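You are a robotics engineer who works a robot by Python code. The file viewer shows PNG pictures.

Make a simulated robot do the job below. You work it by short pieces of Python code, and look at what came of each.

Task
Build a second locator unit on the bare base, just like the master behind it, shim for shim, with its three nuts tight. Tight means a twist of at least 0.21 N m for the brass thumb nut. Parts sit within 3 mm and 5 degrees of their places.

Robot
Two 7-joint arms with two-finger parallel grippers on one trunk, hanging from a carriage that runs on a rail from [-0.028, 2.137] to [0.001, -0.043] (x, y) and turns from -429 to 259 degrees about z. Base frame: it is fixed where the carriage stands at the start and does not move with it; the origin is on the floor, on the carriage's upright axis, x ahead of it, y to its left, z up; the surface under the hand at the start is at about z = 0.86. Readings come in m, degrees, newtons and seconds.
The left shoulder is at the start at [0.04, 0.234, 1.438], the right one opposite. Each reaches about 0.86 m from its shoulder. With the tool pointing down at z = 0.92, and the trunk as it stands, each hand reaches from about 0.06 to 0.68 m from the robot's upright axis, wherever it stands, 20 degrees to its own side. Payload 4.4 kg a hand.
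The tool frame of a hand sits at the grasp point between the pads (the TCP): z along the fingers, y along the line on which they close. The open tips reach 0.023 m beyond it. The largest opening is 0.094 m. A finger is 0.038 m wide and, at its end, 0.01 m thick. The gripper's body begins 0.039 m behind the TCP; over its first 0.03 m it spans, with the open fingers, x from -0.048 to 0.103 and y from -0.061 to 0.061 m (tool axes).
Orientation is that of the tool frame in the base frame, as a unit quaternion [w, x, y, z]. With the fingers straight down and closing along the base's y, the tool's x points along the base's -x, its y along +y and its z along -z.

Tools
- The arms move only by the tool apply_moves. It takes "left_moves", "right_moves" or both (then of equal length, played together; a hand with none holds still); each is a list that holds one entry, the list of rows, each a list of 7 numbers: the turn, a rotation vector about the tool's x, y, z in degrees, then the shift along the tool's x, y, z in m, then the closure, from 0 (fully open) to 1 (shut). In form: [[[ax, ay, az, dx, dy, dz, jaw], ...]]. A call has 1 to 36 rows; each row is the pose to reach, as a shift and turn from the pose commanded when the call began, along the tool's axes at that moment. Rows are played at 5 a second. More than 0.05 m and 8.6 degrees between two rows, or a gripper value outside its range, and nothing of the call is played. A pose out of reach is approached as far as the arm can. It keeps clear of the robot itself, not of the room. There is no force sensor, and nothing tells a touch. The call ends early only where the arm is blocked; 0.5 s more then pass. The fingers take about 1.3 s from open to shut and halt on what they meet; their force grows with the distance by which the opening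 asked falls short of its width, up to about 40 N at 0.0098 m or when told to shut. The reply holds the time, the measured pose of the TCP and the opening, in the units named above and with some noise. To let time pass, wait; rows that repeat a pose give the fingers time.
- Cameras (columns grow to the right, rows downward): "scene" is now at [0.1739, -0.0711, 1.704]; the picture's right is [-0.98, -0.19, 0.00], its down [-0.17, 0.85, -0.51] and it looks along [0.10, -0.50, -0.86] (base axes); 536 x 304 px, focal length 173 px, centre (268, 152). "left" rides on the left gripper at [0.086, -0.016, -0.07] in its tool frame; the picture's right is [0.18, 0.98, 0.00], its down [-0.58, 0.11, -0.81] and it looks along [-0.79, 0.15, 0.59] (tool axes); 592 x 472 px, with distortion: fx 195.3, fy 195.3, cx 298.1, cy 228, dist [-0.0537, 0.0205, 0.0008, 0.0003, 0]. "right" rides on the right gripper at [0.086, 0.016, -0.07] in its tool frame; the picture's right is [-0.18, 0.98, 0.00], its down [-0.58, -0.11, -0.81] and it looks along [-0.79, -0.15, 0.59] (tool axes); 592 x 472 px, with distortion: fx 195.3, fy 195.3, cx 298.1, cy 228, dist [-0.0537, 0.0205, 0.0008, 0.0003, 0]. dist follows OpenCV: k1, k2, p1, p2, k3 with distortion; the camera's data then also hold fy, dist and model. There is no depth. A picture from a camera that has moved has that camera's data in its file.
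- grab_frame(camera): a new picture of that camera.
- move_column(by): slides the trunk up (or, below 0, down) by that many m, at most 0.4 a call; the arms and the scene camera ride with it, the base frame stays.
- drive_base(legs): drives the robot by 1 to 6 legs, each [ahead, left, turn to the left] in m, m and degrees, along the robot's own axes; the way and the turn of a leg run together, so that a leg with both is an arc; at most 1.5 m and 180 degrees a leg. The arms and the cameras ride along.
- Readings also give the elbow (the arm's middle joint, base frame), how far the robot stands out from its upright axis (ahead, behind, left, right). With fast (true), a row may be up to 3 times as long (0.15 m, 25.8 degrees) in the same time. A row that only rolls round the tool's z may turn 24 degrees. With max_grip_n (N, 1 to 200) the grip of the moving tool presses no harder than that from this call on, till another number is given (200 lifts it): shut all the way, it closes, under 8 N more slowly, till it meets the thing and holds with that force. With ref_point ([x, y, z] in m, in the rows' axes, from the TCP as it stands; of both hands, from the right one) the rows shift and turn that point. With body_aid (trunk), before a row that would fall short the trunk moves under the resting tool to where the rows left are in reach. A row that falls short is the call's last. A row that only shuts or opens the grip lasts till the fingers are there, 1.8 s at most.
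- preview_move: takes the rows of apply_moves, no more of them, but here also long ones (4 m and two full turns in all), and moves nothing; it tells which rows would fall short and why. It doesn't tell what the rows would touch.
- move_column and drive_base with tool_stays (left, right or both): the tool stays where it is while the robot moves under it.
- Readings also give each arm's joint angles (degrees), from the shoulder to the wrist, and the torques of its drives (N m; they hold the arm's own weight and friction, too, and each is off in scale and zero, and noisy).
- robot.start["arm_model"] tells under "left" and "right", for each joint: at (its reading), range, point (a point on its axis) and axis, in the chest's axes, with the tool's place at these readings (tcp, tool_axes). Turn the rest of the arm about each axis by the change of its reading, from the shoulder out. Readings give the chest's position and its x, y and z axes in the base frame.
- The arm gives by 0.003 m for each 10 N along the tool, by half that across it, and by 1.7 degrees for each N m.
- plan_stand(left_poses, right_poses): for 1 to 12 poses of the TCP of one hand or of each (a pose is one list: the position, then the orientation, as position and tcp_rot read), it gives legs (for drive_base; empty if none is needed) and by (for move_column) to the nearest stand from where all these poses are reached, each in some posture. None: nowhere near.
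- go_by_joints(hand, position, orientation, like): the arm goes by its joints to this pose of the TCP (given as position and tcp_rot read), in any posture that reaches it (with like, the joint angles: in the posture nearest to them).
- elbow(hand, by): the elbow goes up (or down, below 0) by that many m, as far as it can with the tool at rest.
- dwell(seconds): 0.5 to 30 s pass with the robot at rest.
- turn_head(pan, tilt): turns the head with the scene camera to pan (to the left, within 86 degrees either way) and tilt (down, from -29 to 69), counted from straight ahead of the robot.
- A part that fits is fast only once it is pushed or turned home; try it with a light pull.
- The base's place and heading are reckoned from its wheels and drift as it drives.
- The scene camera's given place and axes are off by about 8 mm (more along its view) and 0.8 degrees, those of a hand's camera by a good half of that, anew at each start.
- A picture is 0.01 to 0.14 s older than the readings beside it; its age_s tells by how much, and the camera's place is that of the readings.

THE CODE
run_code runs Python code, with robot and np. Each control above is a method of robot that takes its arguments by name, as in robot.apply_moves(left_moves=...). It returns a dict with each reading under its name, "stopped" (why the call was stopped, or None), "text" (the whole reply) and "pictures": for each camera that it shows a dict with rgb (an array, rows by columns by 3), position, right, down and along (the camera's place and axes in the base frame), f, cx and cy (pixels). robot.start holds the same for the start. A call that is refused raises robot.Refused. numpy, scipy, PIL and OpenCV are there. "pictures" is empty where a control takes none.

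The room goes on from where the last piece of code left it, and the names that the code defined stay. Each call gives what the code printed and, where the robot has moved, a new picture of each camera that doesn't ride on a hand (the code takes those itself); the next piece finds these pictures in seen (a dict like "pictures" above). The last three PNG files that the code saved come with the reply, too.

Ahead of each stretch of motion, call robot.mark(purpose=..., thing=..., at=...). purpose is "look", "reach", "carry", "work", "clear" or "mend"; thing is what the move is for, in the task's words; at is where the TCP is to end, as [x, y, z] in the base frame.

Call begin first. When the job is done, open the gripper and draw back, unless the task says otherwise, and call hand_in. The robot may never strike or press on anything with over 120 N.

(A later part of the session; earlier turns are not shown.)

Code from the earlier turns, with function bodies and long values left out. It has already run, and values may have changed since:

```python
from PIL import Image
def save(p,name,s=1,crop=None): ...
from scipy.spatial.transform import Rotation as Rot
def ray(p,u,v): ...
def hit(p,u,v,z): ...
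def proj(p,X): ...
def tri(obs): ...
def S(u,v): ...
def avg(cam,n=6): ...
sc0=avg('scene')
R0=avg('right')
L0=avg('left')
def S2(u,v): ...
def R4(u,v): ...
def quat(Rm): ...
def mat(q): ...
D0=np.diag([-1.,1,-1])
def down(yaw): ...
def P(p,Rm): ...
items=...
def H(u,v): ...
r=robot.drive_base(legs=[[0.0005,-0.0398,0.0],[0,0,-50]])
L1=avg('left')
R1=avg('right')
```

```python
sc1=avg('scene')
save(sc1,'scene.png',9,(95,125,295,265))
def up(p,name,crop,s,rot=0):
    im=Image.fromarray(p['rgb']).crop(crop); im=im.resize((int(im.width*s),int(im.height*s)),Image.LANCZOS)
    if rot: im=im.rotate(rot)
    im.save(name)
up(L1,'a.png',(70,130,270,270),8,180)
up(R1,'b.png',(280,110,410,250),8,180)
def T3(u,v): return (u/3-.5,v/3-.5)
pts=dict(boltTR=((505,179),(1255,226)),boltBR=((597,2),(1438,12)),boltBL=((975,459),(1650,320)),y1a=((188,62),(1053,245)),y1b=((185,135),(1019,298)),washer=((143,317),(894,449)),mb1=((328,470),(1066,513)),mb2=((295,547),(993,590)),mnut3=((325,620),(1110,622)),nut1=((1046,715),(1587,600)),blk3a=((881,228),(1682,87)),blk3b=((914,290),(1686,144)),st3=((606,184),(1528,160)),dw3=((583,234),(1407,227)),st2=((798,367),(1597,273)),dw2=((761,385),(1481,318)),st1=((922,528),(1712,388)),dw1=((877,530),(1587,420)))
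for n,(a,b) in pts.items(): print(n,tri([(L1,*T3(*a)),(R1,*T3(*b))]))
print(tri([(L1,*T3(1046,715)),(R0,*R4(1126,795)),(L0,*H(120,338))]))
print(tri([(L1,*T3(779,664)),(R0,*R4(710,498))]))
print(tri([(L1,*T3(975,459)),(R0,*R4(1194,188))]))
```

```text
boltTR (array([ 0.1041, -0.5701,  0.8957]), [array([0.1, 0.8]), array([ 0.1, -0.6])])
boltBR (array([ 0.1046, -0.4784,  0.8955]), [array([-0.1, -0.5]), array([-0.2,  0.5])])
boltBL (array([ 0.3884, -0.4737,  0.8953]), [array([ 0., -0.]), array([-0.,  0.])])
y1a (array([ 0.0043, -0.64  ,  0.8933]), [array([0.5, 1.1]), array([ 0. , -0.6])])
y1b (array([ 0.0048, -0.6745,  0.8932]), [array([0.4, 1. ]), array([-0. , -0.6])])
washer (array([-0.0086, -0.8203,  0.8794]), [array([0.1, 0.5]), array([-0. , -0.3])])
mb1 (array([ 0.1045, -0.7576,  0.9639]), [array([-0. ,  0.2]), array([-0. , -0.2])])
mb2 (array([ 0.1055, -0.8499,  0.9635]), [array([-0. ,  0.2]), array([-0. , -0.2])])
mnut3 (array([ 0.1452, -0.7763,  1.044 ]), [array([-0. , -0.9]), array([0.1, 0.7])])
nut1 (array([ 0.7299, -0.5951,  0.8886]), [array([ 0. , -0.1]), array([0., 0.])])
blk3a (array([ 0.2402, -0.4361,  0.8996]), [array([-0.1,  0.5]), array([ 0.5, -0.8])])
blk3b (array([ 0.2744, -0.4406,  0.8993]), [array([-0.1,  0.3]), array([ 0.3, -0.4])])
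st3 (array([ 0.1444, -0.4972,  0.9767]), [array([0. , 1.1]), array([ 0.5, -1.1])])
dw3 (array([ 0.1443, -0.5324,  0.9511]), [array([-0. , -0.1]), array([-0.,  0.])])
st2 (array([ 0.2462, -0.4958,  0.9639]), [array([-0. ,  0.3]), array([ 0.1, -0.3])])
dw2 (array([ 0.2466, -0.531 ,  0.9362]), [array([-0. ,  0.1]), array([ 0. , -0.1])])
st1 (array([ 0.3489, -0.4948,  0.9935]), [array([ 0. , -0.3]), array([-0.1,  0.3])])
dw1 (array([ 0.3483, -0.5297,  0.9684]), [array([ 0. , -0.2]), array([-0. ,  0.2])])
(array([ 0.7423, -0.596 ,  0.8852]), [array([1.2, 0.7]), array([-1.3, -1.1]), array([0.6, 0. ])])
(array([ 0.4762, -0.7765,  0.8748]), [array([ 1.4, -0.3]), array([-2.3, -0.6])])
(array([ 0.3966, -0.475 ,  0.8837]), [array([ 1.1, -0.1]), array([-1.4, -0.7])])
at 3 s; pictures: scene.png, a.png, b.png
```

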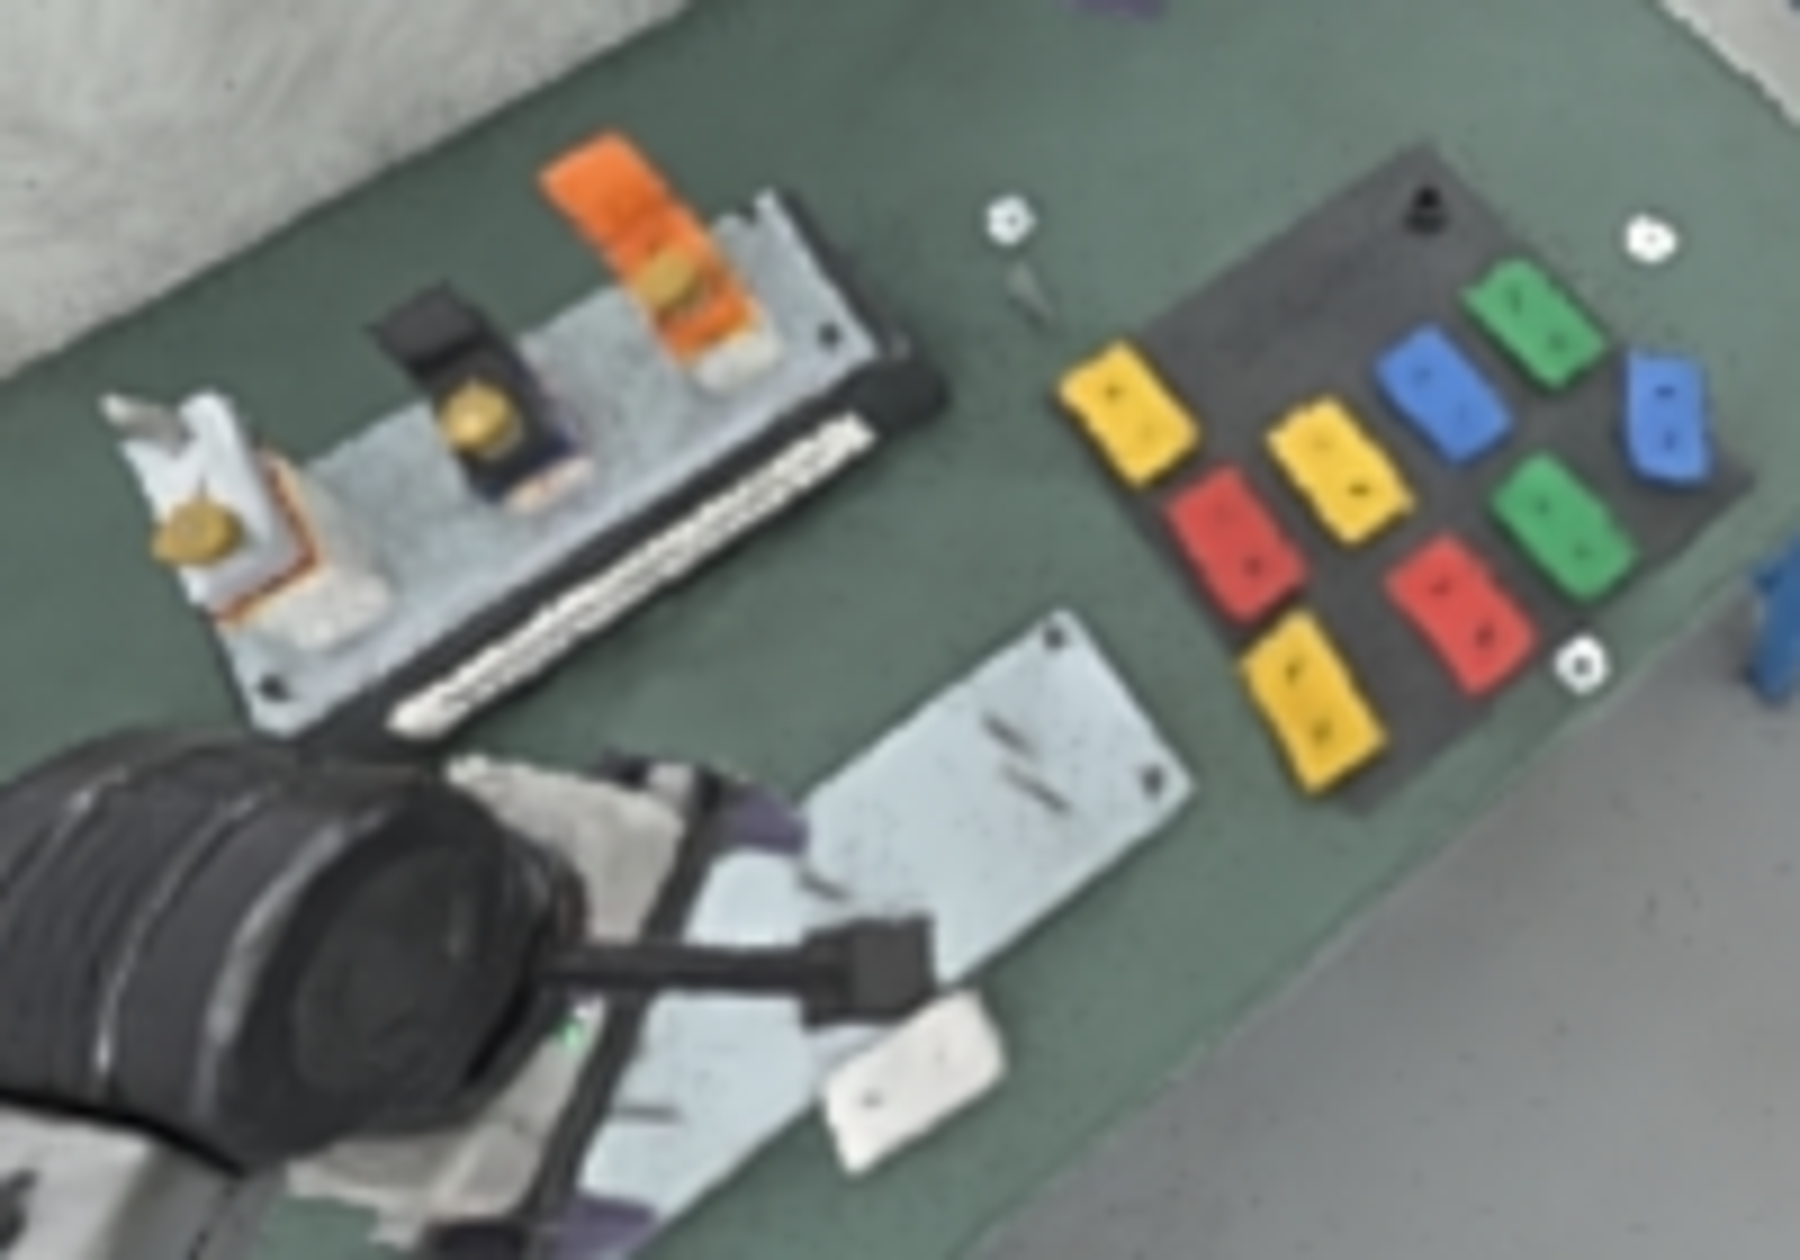

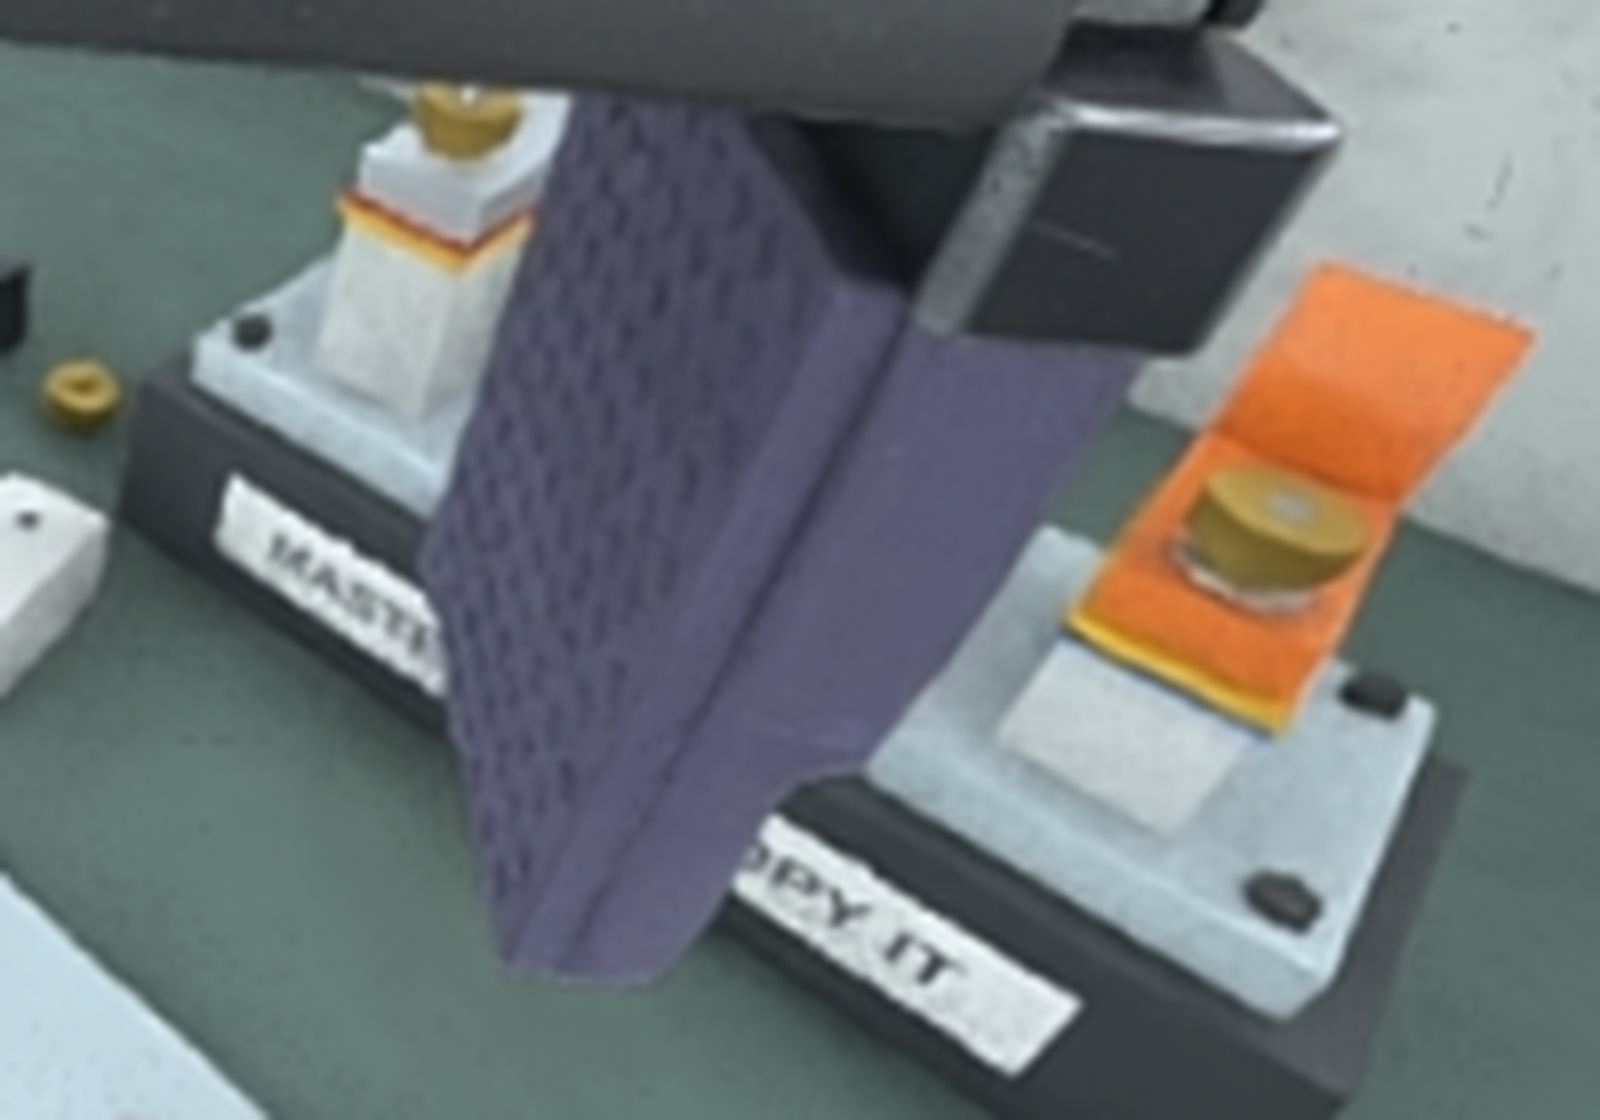

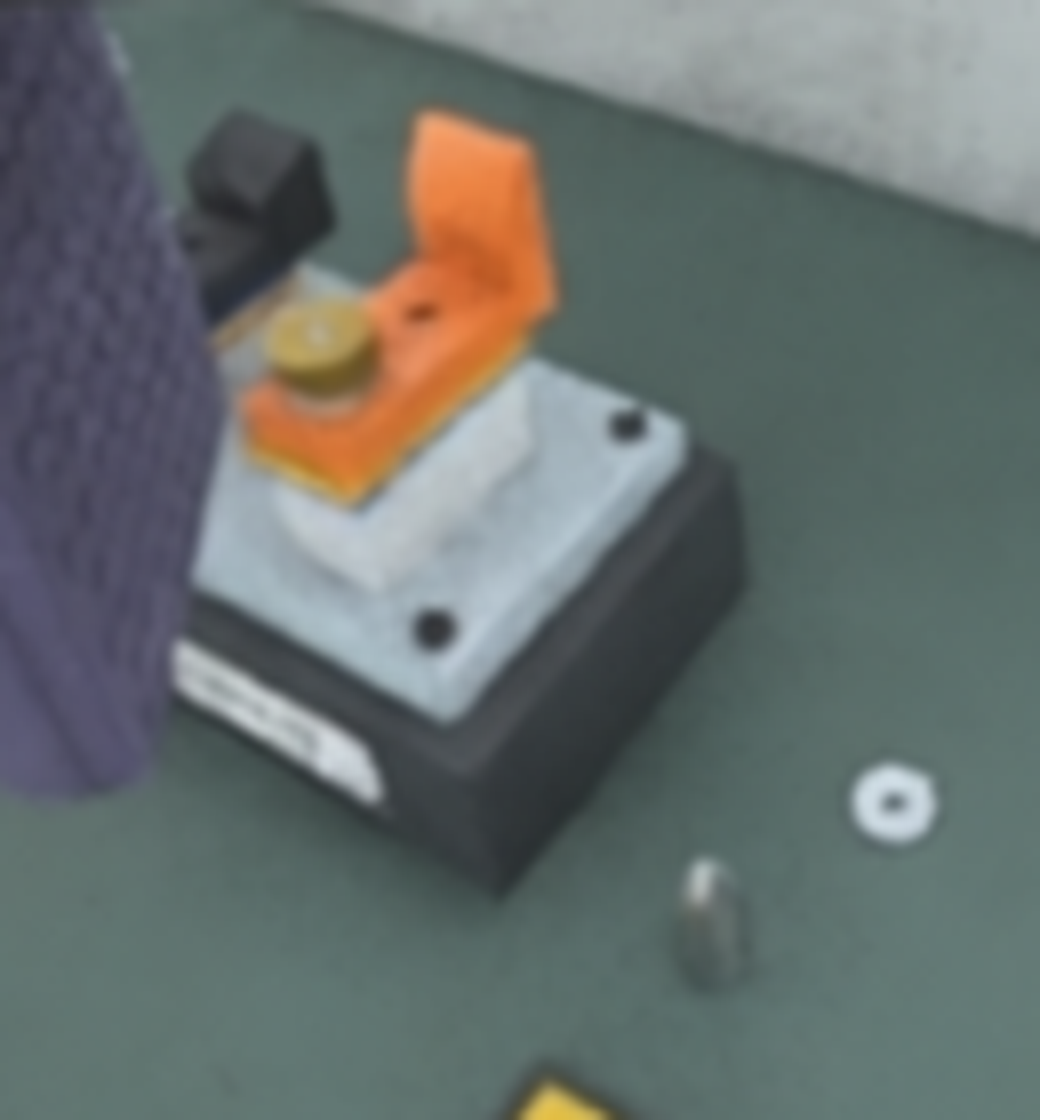

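```python
robot.mark(purpose='reach',thing='the bare base and its parts',at=[0.236,-0.422,1.202])
r=robot.drive_base(legs=[[0,0,-70]],tool_stays='left')
print(r['text'])
r=robot.turn_head(pan=52,tilt=56)
print(r['text'])
sc2=avg('scene'); L2=avg('left'); R2=avg('right')
save(sc2,'scene.png',3);save(R2,'right.png',1.5)
```

```text
time: 10.9
left_position: [0.2361, -0.4215, 1.2014]
left_tcp_rot: [-0.001, 0.421, 0.907, 0.001]
left_gripper_width: 0.0942
left_joint angles: [69.5, 76.2, -84.1, 139.8, 76.3, -84.7, 116.4]
left_joint torques: [10.42, 5.42, 4.73, 0.66, 0.23, 0.0, -0.09]
left_elbow: [0.5469, -0.3193, 1.4023]
right_position: [-0.5499, -0.3377, 1.2559]
right_tcp_rot: [0.0, 0.778, 0.628, 0.0]
right_gripper_width: 0.0939
right_joint angles: [-28.2, 108.2, 12.2, 112.9, 98.9, -68.4, 27.6]
right_joint torques: [9.32, 13.42, 6.99, -2.11, 0.01, 0.08, 0.01]
right_elbow: [-0.5994, -0.0384, 1.5326]
trunk travel left (down, up): [-0.577, 0.193]
robot x, y, heading: [-0.0031, -0.0371, -102.5]
stands out: [0.461, 0.094, 0.659, 0.666]
chest position: [0.0002, -0.0403, 1.4397]
chest axes: [[-0.2143, -0.9768, -0.0001], [0.9768, -0.2143, 0.0], [-0.0001, 0.0, 1.0]]
head pan, tilt: [-78.9, 59.6]
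cut short: leg 1
time: 13.4
left_position: [0.2361, -0.4215, 1.2014]
left_tcp_rot: [-0.001, 0.421, 0.907, 0.001]
left_gripper_width: 0.0942
left_joint angles: [69.5, 76.2, -84.1, 139.8, 76.3, -84.7, 116.4]
left_joint torques: [10.77, 5.09, 4.6, 0.76, 0.21, -0.12, -0.06]
left_elbow: [0.5469, -0.3193, 1.4023]
right_position: [-0.55, -0.3377, 1.2559]
right_tcp_rot: [0.0, 0.78, 0.626, 0.0]
right_gripper_width: 0.0939
right_joint angles: [-28.2, 108.2, 12.2, 112.9, 98.9, -68.4, 27.6]
right_joint torques: [9.41, 13.19, 7.28, -0.94, 0.06, 0.06, -0.03]
right_elbow: [-0.5994, -0.0384, 1.5326]
trunk travel left (down, up): [-0.577, 0.193]
robot x, y, heading: [-0.0031, -0.0371, -102.5]
stands out: [0.462, 0.094, 0.659, 0.666]
chest position: [0.0002, -0.0403, 1.4397]
chest axes: [[-0.2144, -0.9767, 0.0], [0.9767, -0.2144, 0.0], [0.0, 0.0, 1.0]]
head pan, tilt: [51.9, 55.9]
at 13 s; pictures: scene, scene.png, right.png
```

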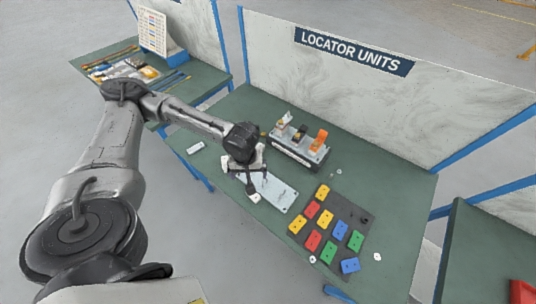

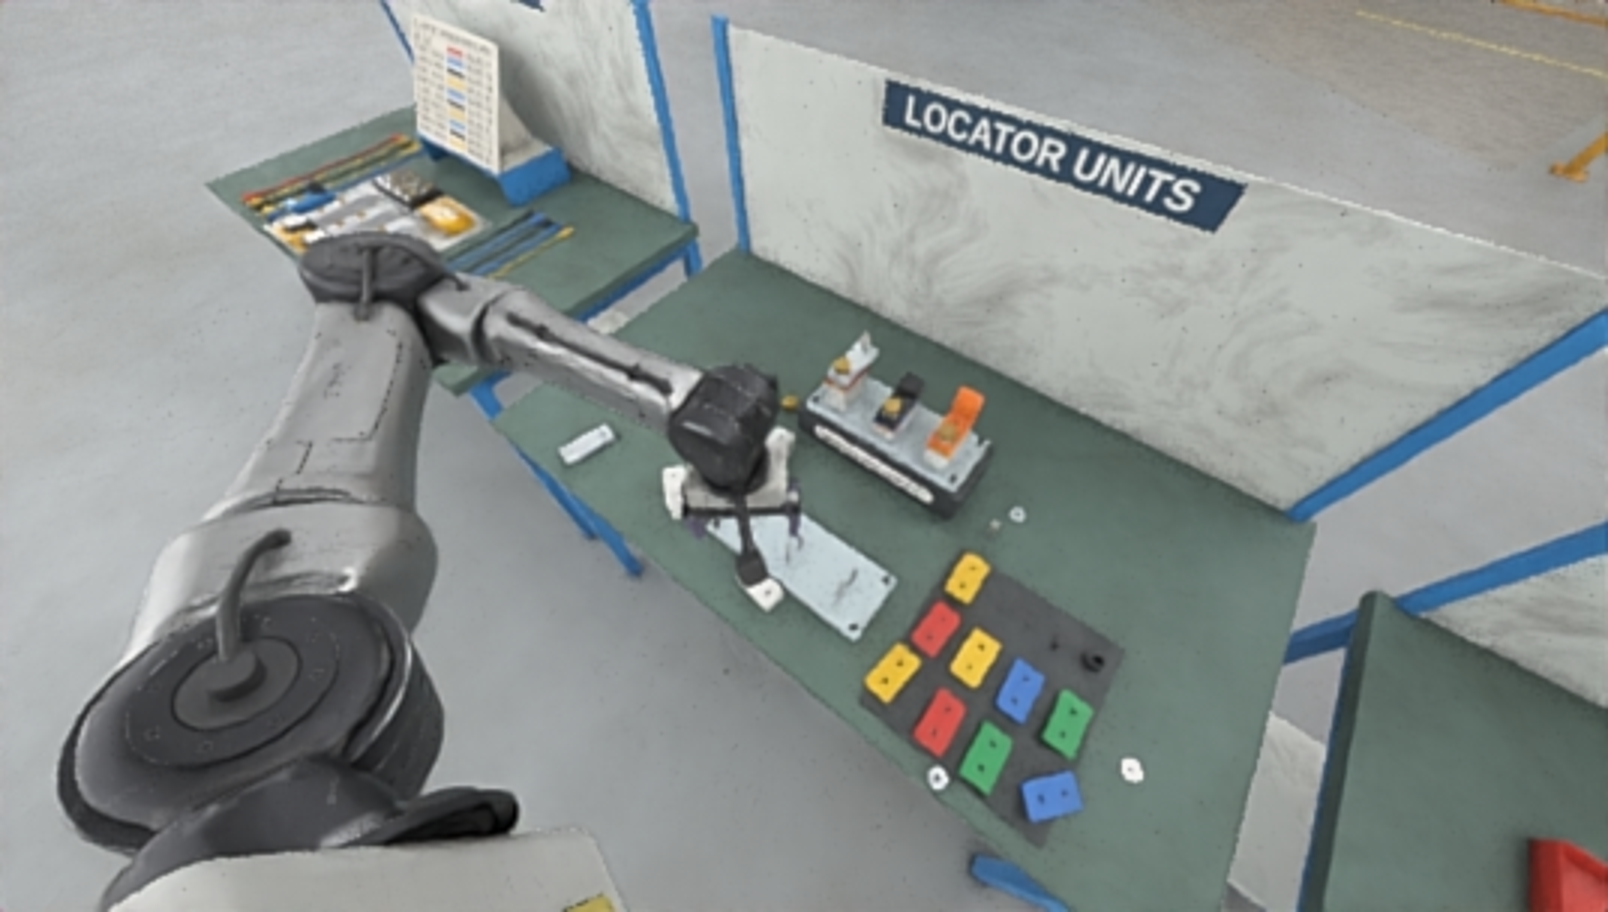

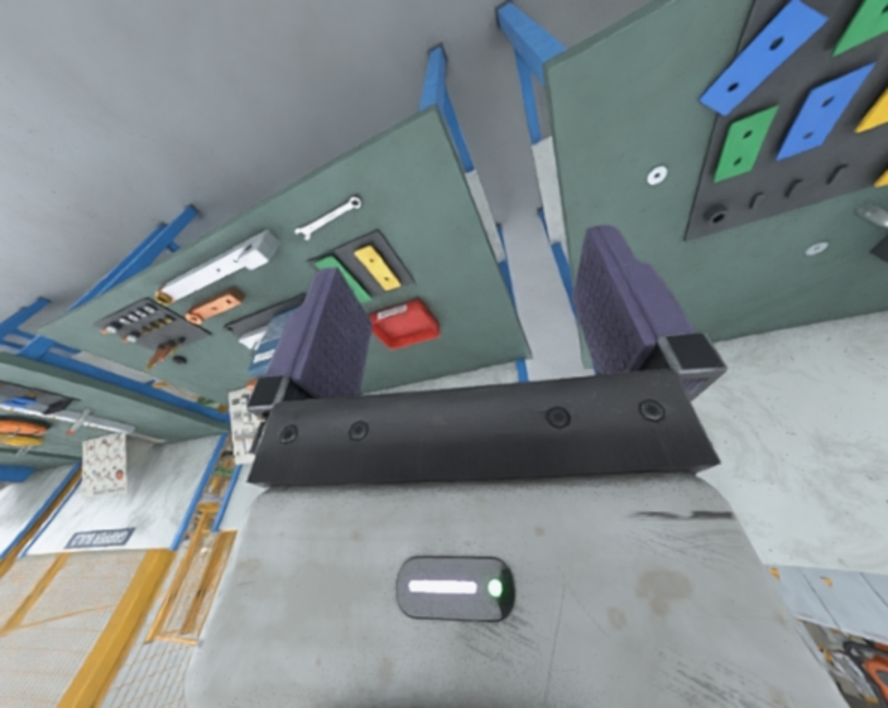

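```python
robot.mark(purpose='reach',thing='the bare base and its parts',at=[0.14,-0.47,1.2])
r=robot.drive_base(legs=[[0,0,-14]])
print(r['text'])
from scipy.spatial.transform import Slerp
class St: pass
st=St()
def sync(r):
    st.p=np.array(r['left_position'],float); st.R=mat(r['left_tcp_rot'])
sync(r); st.jaw=0.0; st.r=r
def ang(A,B): return np.degrees(Rot.from_matrix(A.T@B).magnitude())
def plan(wps,blend=0.03,ease=True):
    # wps: list of dict(p,R,jaw,v,w); returns list of (p,R,jaw)
    Ps=[st.p];Rs=[st.R];Js=[st.jaw];V=[];W=[]
    for w in wps:
        Ps.append(np.array(w.get('p',Ps[-1]),float));Rs.append(w.get('R',Rs[-1]));Js.append(w.get('jaw',Js[-1]));V.append(w.get('v',0.22));W.append(w.get('w',38))
    n=len(wps); Ls=[np.linalg.norm(Ps[i+1]-Ps[i]) for i in range(n)]
    N=200; pts=[];rs=[];js=[];vs=[];ws=[]
    fr=[]
    for i in range(n):
        b0=0 if i==0 else min(wps[i-1].get('b',blend),0.49*Ls[i],0.49*Ls[i-1])
        b1=0 if i==n-1 else min(wps[i].get('b',blend),0.49*Ls[i],0.49*Ls[i+1])
        fr.append((b0,b1))
    for i in range(n):
        sl=Slerp([0,1],Rot.from_matrix([Rs[i],Rs[i+1]])); ss=np.linspace(0,1,N+1)[(0 if i==0 else 1):]; Rm=sl(ss).as_matrix()
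        for s,Rr in zip(ss,Rm):
            p=Ps[i]+(Ps[i+1]-Ps[i])*s; d=s*Ls[i]; b0,b1=fr[i]
            if b0>1e-6 and d<b0:
                a=Ps[i]+(Ps[i-1]-Ps[i])/Ls[i-1]*b0;c=Ps[i]+(Ps[i+1]-Ps[i])/Ls[i]*b0;t=0.5+0.5*d/b0;p=(1-t)**2*a+2*t*(1-t)*Ps[i]+t*t*c
            elif b1>1e-6 and d>Ls[i]-b1:
                a=Ps[i+1]+(Ps[i]-Ps[i+1])/Ls[i]*b1;c=Ps[i+1]+(Ps[i+2]-Ps[i+1])/Ls[i+1]*b1;t=0.5-0.5*(Ls[i]-d)/b1;p=(1-t)**2*a+2*t*(1-t)*Ps[i+1]+t*t*c
            pts.append(p);rs.append(Rr);js.append(Js[i]+(Js[i+1]-Js[i])*s);vs.append(V[i]);ws.append(W[i])
    pts=np.array(pts);rs=np.array(rs);js=np.array(js)
    dp=np.linalg.norm(np.diff(pts,axis=0),axis=1);da=np.degrees((Rot.from_matrix(rs[:-1]).inv()*Rot.from_matrix(rs[1:])).magnitude())
    dt=np.maximum.reduce([dp/np.array(vs[1:]),da/np.array(ws[1:]),np.abs(np.diff(js))*1.0])+1e-9
    T=np.r_[0,np.cumsum(dt)];Tt=T[-1]
    ta=min(0.4,Tt) if ease else 0
    k=max(1,int(np.ceil((Tt+ta)/0.2-1e-6)));t=np.arange(1,k+1)/k*(Tt+ta)
    if ta>0: tau=np.where(t<ta,t*t/(2*ta),np.where(t>Tt,Tt-(Tt+ta-t)**2/(2*ta),t-ta/2))
    else: tau=t
    tau=np.clip(tau,0,Tt);tau[-1]=Tt
    P_=np.stack([np.interp(tau,T,pts[:,j]) for j in range(3)],1);J_=np.interp(tau,T,js);R_=Slerp(T,Rot.from_matrix(rs))(tau).as_matrix()
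    return list(zip(P_,R_,J_))
def rows(poses):
    return [[*map(float,Rot.from_matrix(st.R.T@R).as_rotvec(degrees=True)),*map(float,st.R.T@(p-st.p)),float(np.clip(j,0,1))] for p,R,j in poses]
def yawof(R): return np.degrees(np.arctan2(-R[0,1],R[1,1]))
def report(r):
    p=np.array(r['left_position']);R=mat(r['left_tcp_rot'])
    print('t',r['time'],'p',p,'err mm',((p-st.p)*1000).round(1),'rot err',Rot.from_matrix(R@st.R.T).as_rotvec(degrees=True).round(2),'w',r['left_gripper_width'],'stop',r['stopped'])
    print('  q',r['left_joint angles'],'elb',r['left_elbow'],'tq',r['left_joint torques'],'chest z',r['chest position'][2])
    known=('time','left_','right_','trunk','robot x','stands','chest','head')
    ex=[l for l in r['text'].split('\n') if not l.startswith(known)]
    if ex: print('  !!',ex)
    return ex
def play(poses,**kw):
    while poses:
        ch,poses=poses[:36],poses[36:]
        r=robot.apply_moves(left_moves=[rows(ch)],**kw)
        st.p,st.R,st.jaw=ch[-1][0].copy(),ch[-1][1].copy(),ch[-1][2]; st.r=r
        ex=report(r)
        if r['stopped'] : raise RuntimeError('stopped: '+str(r['stopped']))
    return r
def go(*wps,**kw): return play(plan(list(wps)),**kw)
def pv(*wps):
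    ps=plan(list(wps))
    if len(ps)>36: ps=[ps[int(round(i))] for i in np.linspace(0,len(ps)-1,36)]
    r=robot.preview_move(left_moves=[rows(ps)]); print(len(ps),'rows:',r['text']); return r
def tilt(yaw,t): return down(yaw)@Rot.from_euler('y',-t,degrees=True).as_matrix()
print(tilt(-90,50))
pv(dict(p=[0.24,-0.60,1.13],R=tilt(-85,40)),dict(p=[0.245,-0.69,1.085],R=tilt(-90,50)))
views=[]
def snap(tag,n=5):
    p=avg('left',n);p['tag']=tag
    # tool pose as implied by the camera's given place
    views.append(p);p['id']=len(views)-1;p['tp']=np.array(st.r['left_position']);p['tR']=mat(st.r['left_tcp_rot']);p['cp']=st.p.copy();p['cR']=st.R.copy()
    return p
v=snap('afterturn');save(v,'left.png',3,(0,0,592,300))
```

```text
time: 14.8
left_position: [0.1374, -0.4674, 1.2017]
left_tcp_rot: [0.0, 0.531, 0.848, 0.001]
left_gripper_width: 0.0942
left_joint angles: [69.5, 76.2, -84.1, 139.8, 76.3, -84.7, 116.4]
left_joint torques: [10.64, 5.37, 4.71, 1.03, 0.17, 0.0, -0.09]
left_elbow: [0.4601, -0.4376, 1.4008]
right_position: [-0.6074, -0.194, 1.2567]
right_tcp_rot: [0.0, 0.85, 0.527, -0.001]
right_gripper_width: 0.0939
right_joint angles: [-28.1, 108.2, 12.2, 112.9, 98.9, -68.3, 27.6]
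right_joint torques: [9.41, 13.76, 7.27, -1.09, 0.14, 0.11, -0.01]
right_elbow: [-0.5795, 0.112, 1.5352]
trunk travel left (down, up): [-0.577, 0.193]
robot x, y, heading: [0.0045, -0.0383, -116.5]
stands out: [0.461, 0.094, 0.659, 0.666]
chest position: [0.0001, -0.0404, 1.4397]
chest axes: [[-0.4464, -0.8948, 0.0], [0.8948, -0.4464, 0.0], [0.0, 0.0, 1.0]]
head pan, tilt: [51.9, 55.9]
[[-0.      1.      0.    ]
 [ 0.6428  0.     -0.766 ]
 [-0.766   0.     -0.6428]]
11 rows: every row is in reach
at 15 s; pictures: scene, left.png
```

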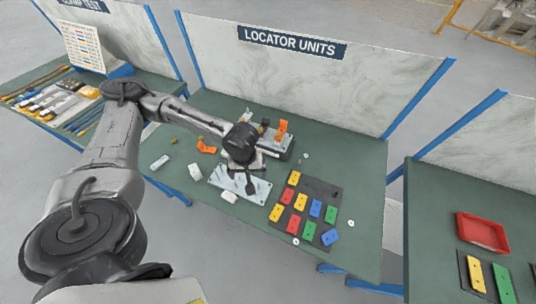

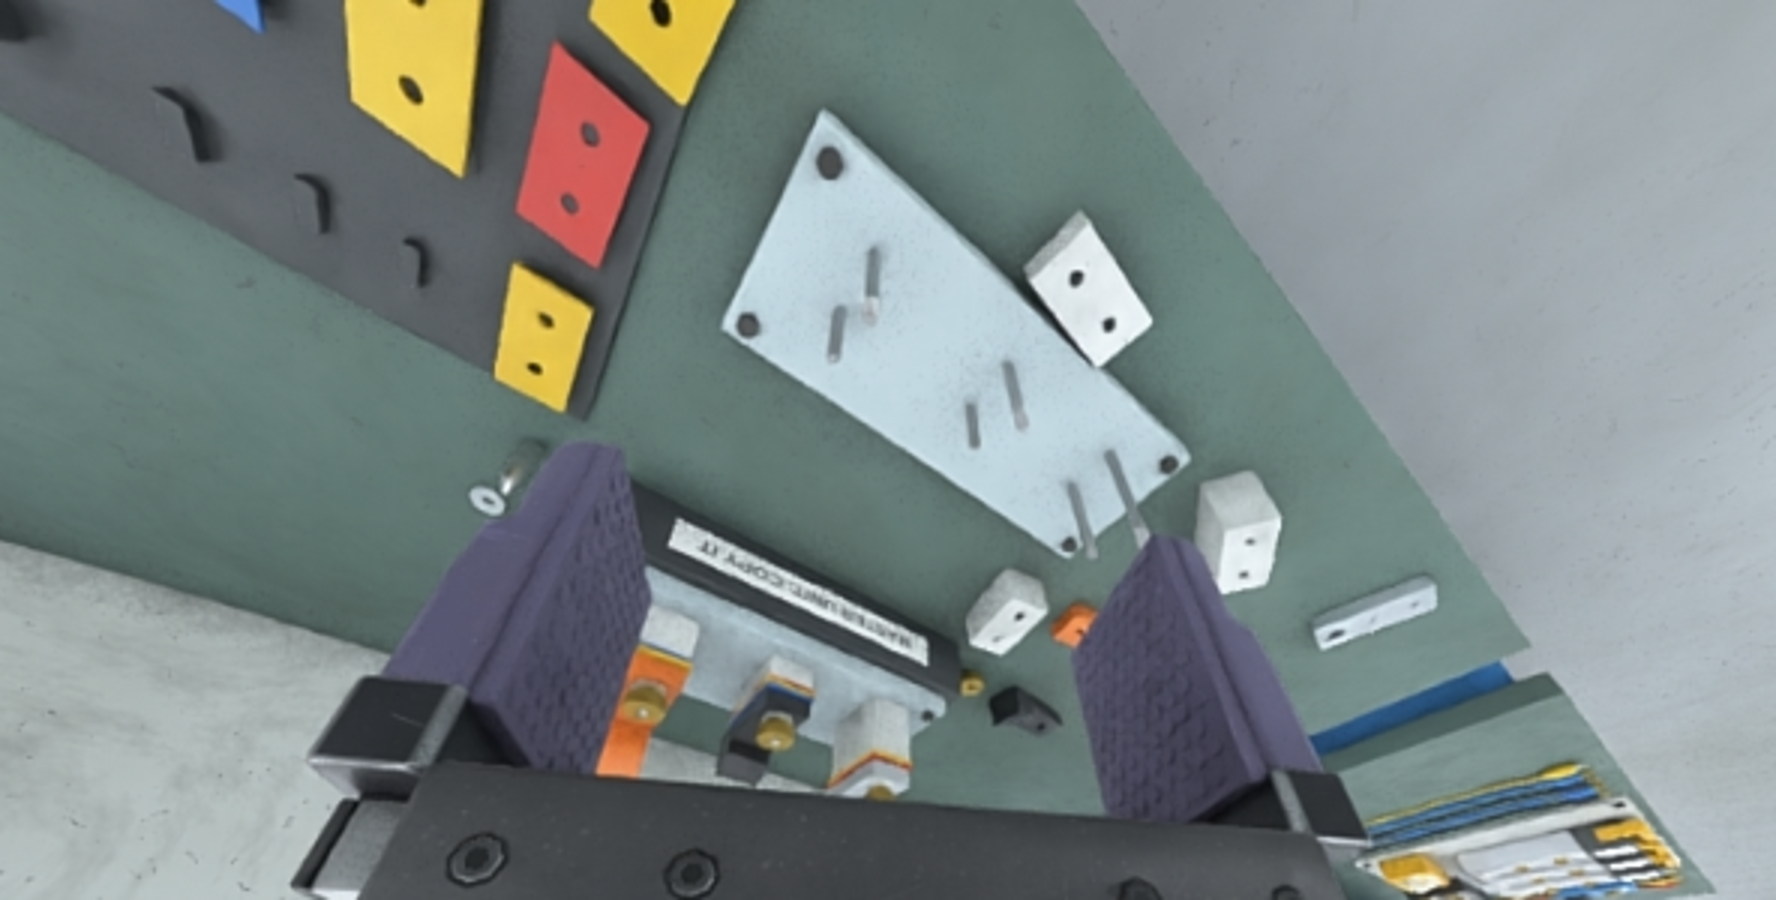

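```python
robot.mark(purpose='look',thing='the master unit and its shims',at=[0.245,-0.69,1.085])
go(dict(p=[0.235,-0.61,1.135],R=tilt(-85,38),b=0.06),dict(p=[0.245,-0.69,1.085],R=tilt(-90,50),v=0.15))
v=snap('master',10);up(v,'a.png',(0,0,592,300),3,180)
up(v,'b.png',(100,40,460,200),5,180)
```

```text
t 17.4 p [ 0.245  -0.6904  1.0851] err mm [ 0.  -0.4  0.1] rot err [-0.05  0.11 -0.14] w 0.0942 stop None
  q [58.0, 77.7, -96.6, 108.4, 6.2, -50.7, 103.6] elb [0.4739, -0.4239, 1.3759] tq [11.06, 9.31, 5.27, 0.83, -0.24, -0.32, -0.02] chest z 1.4365
  !! ["left joints allow a turn about the tool's z of: [290.0, -70.0]"]
at 17 s; pictures: scene, a.png, b.png
```

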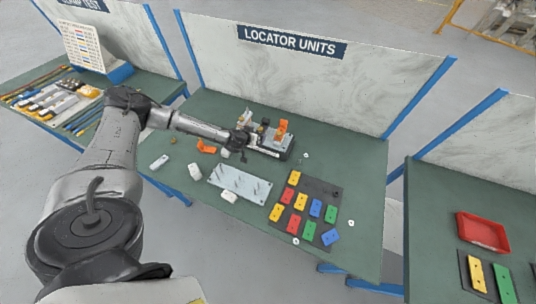

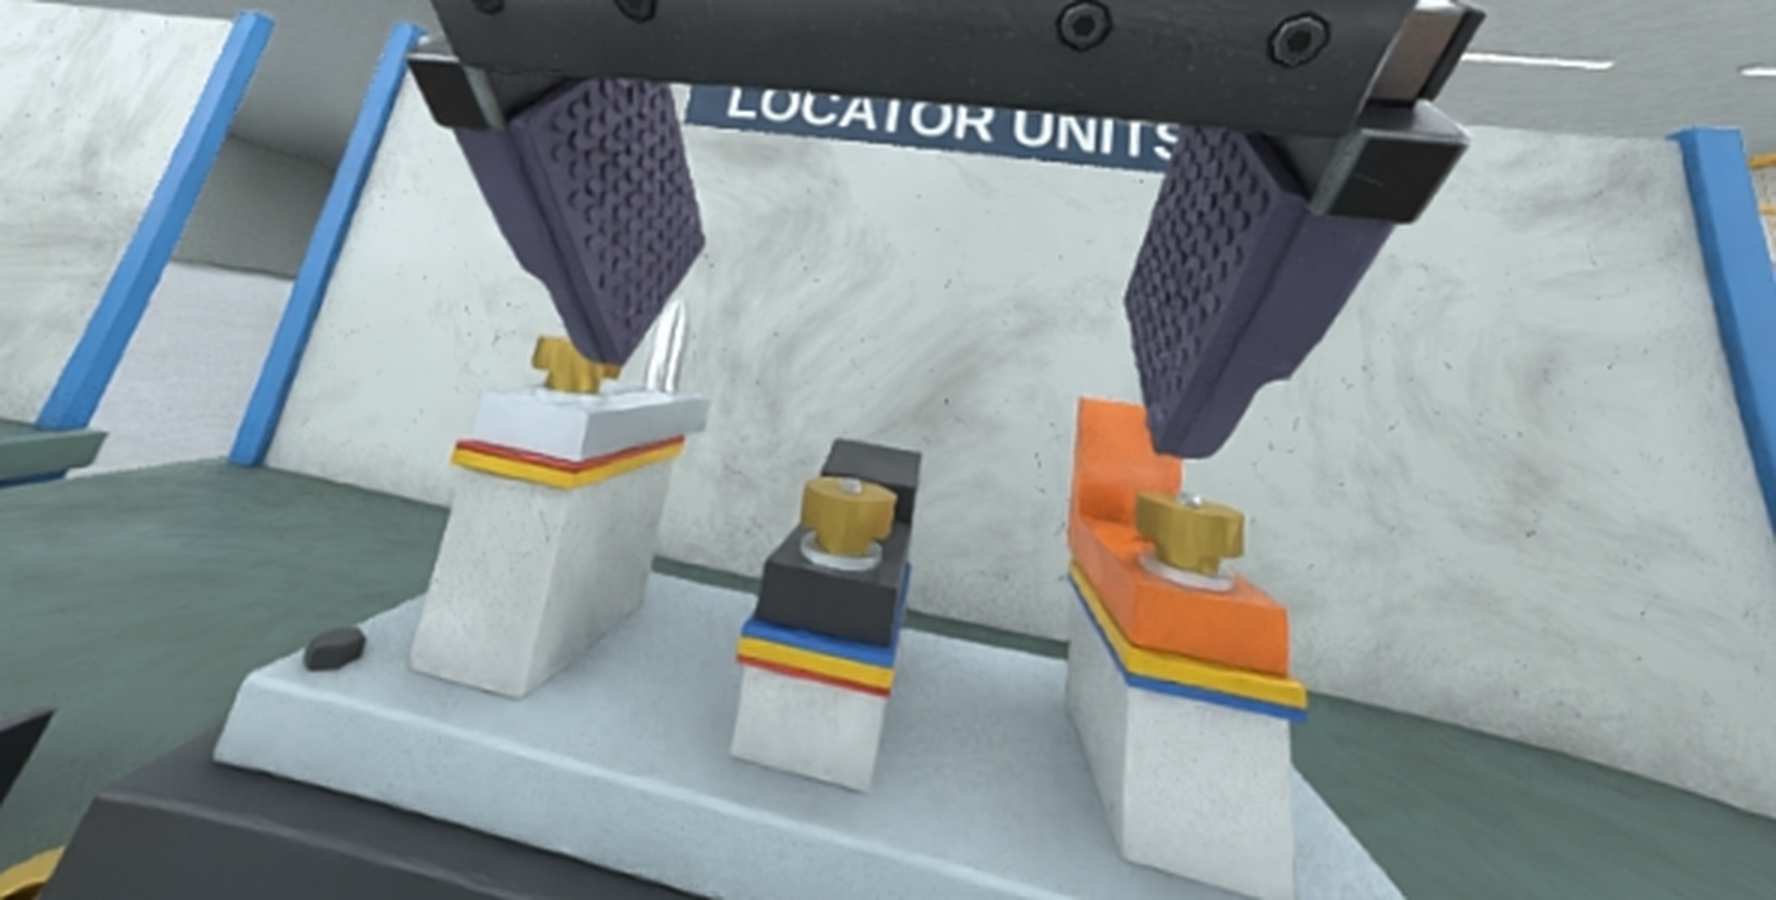

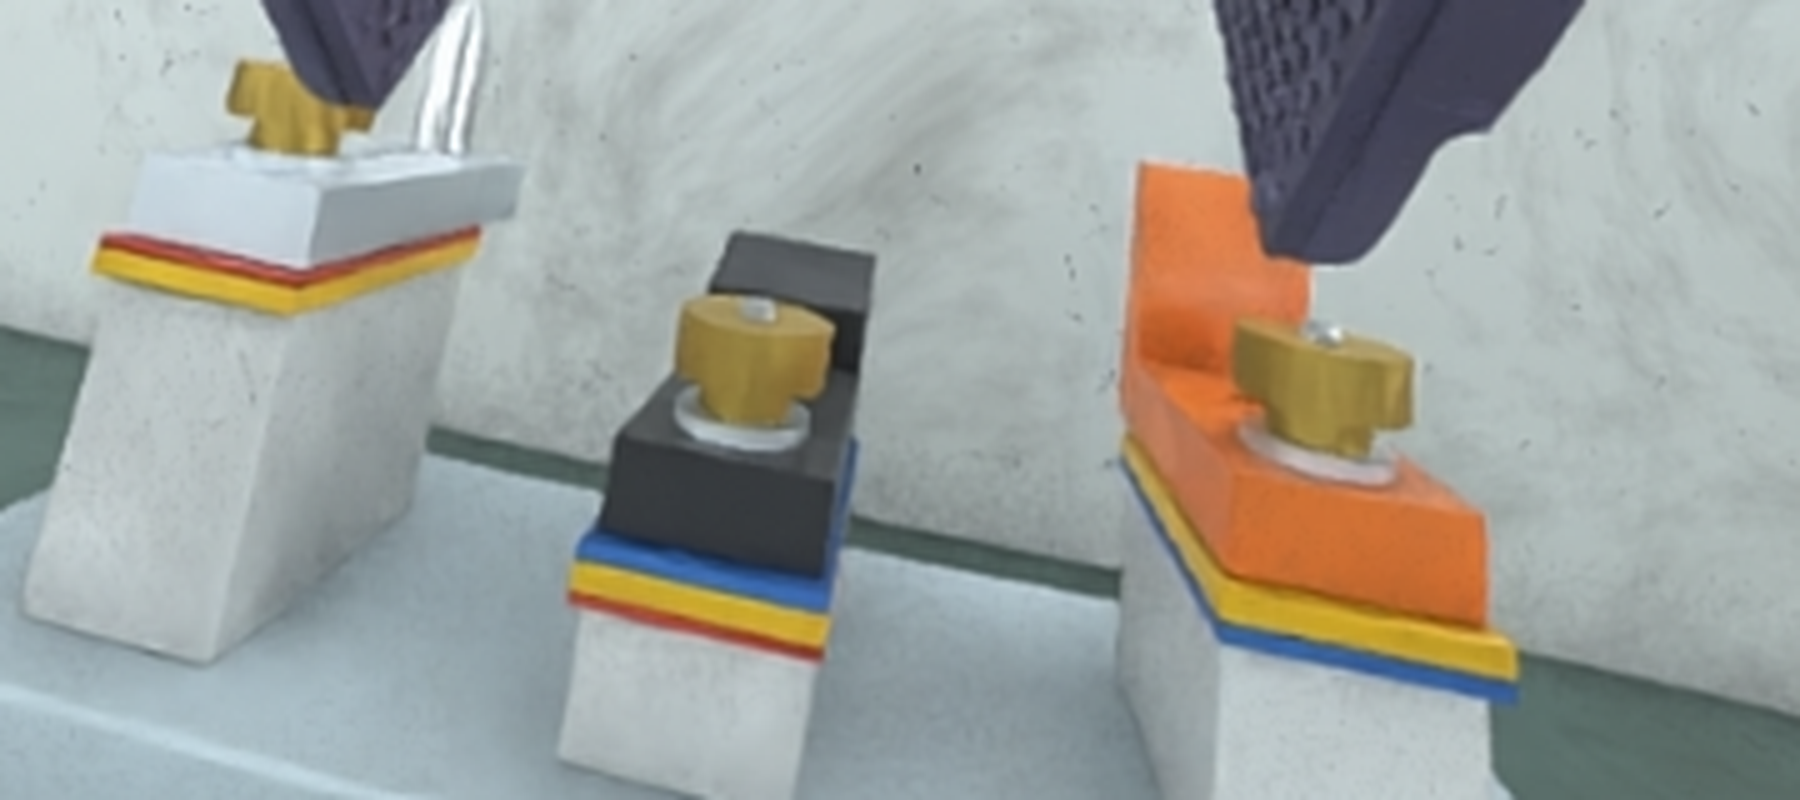

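```python
vm=views[1]
def A3(u,v): return (592-u/3-.5,300-v/3-.5)
def crop180(p,u0,v0,u1,v1,s):
    im=Image.fromarray(p['rgb']).crop((u0,v0,u1,v1)); return im.resize((im.width*s,im.height*s),Image.BICUBIC).rotate(180)
ims=[crop180(vm,355,125,450,175,12),crop180(vm,280,55,355,105,12),crop180(vm,148,50,243,120,12)]
W=Image.new('RGB',(2040,1440));W.paste(ims[0],(0,0));W.paste(ims[1],(1140,0));W.paste(ims[2],(0,600));W.save('a.png')
def hity(p,u,v,y):
    o,d=ray(p,u,v); return o+d*(y-o[1])/d[1]
print(tri([(vm,*A3(334,642)),(views[0],*T3(927,715))]))
print(tri([(vm,*A3(851,484)),(views[0],*T3(776,736))]))
print(tri([(vm,*A3(1190,497)),(views[0],*T3(643,712))]))
for n,(u,v) in dict(l0=(524,697),l0b=(411,668),l1=(568,492),m0=(731,754),m0b=(869,792),m1=(745,664),r0=(1123,858),r1=(1128,686),r1b=(1290,722)).items():
    print(n,hity(vm,*A3(u,v),-0.759))
for n,(u,v) in dict(y0=(570,490),y1=(573,474),r1=(574,469),mr0=(737,661),mr1=(738,655),my1=(739,638),mb1=(740,632),rb0=(1305,723),rb1=(1305,710),ry1=(1305,690)).items():
    print(n,hity(vm,*A3(u,v),-0.755))
```

```text
(array([ 0.388 , -0.7496,  0.9612]), [array([-5.9,  2.5]), array([ 1.2, -0.5])])
(array([ 0.2552, -0.7903,  1.0166]), [array([-1.8, -1.8]), array([0.7, 0.7])])
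(array([ 0.1477, -0.7945,  1.031 ]), [array([0.1, 0.2]), array([-0. , -0.1])])
l0 [ 0.337  -0.759   0.9516]
l0b [ 0.3744 -0.759   0.9512]
l1 [ 0.3384 -0.759   1.0068]
m0 [ 0.2744 -0.759   0.9516]
m0b [ 0.2365 -0.759   0.9513]
m1 [ 0.2747 -0.759   0.9733]
r0 [ 0.1738 -0.759   0.9516]
r1 [ 0.1744 -0.759   0.988 ]
r1b [ 0.1359 -0.759   0.9878]
y0 [ 0.3354 -0.755   1.0087]
y1 [ 0.3357 -0.755   1.0132]
r1 [ 0.3357 -0.755   1.0147]
mr0 [ 0.276  -0.755   0.9755]
mr1 [ 0.276 -0.755  0.977]
my1 [ 0.2766 -0.755   0.9811]
mb1 [ 0.2766 -0.755   0.9826]
rb0 [ 0.1347 -0.755   0.9899]
rb1 [ 0.1346 -0.755   0.9926]
ry1 [ 0.1345 -0.755   0.9969]
at 17 s; pictures: none, as the robot has not moved
```

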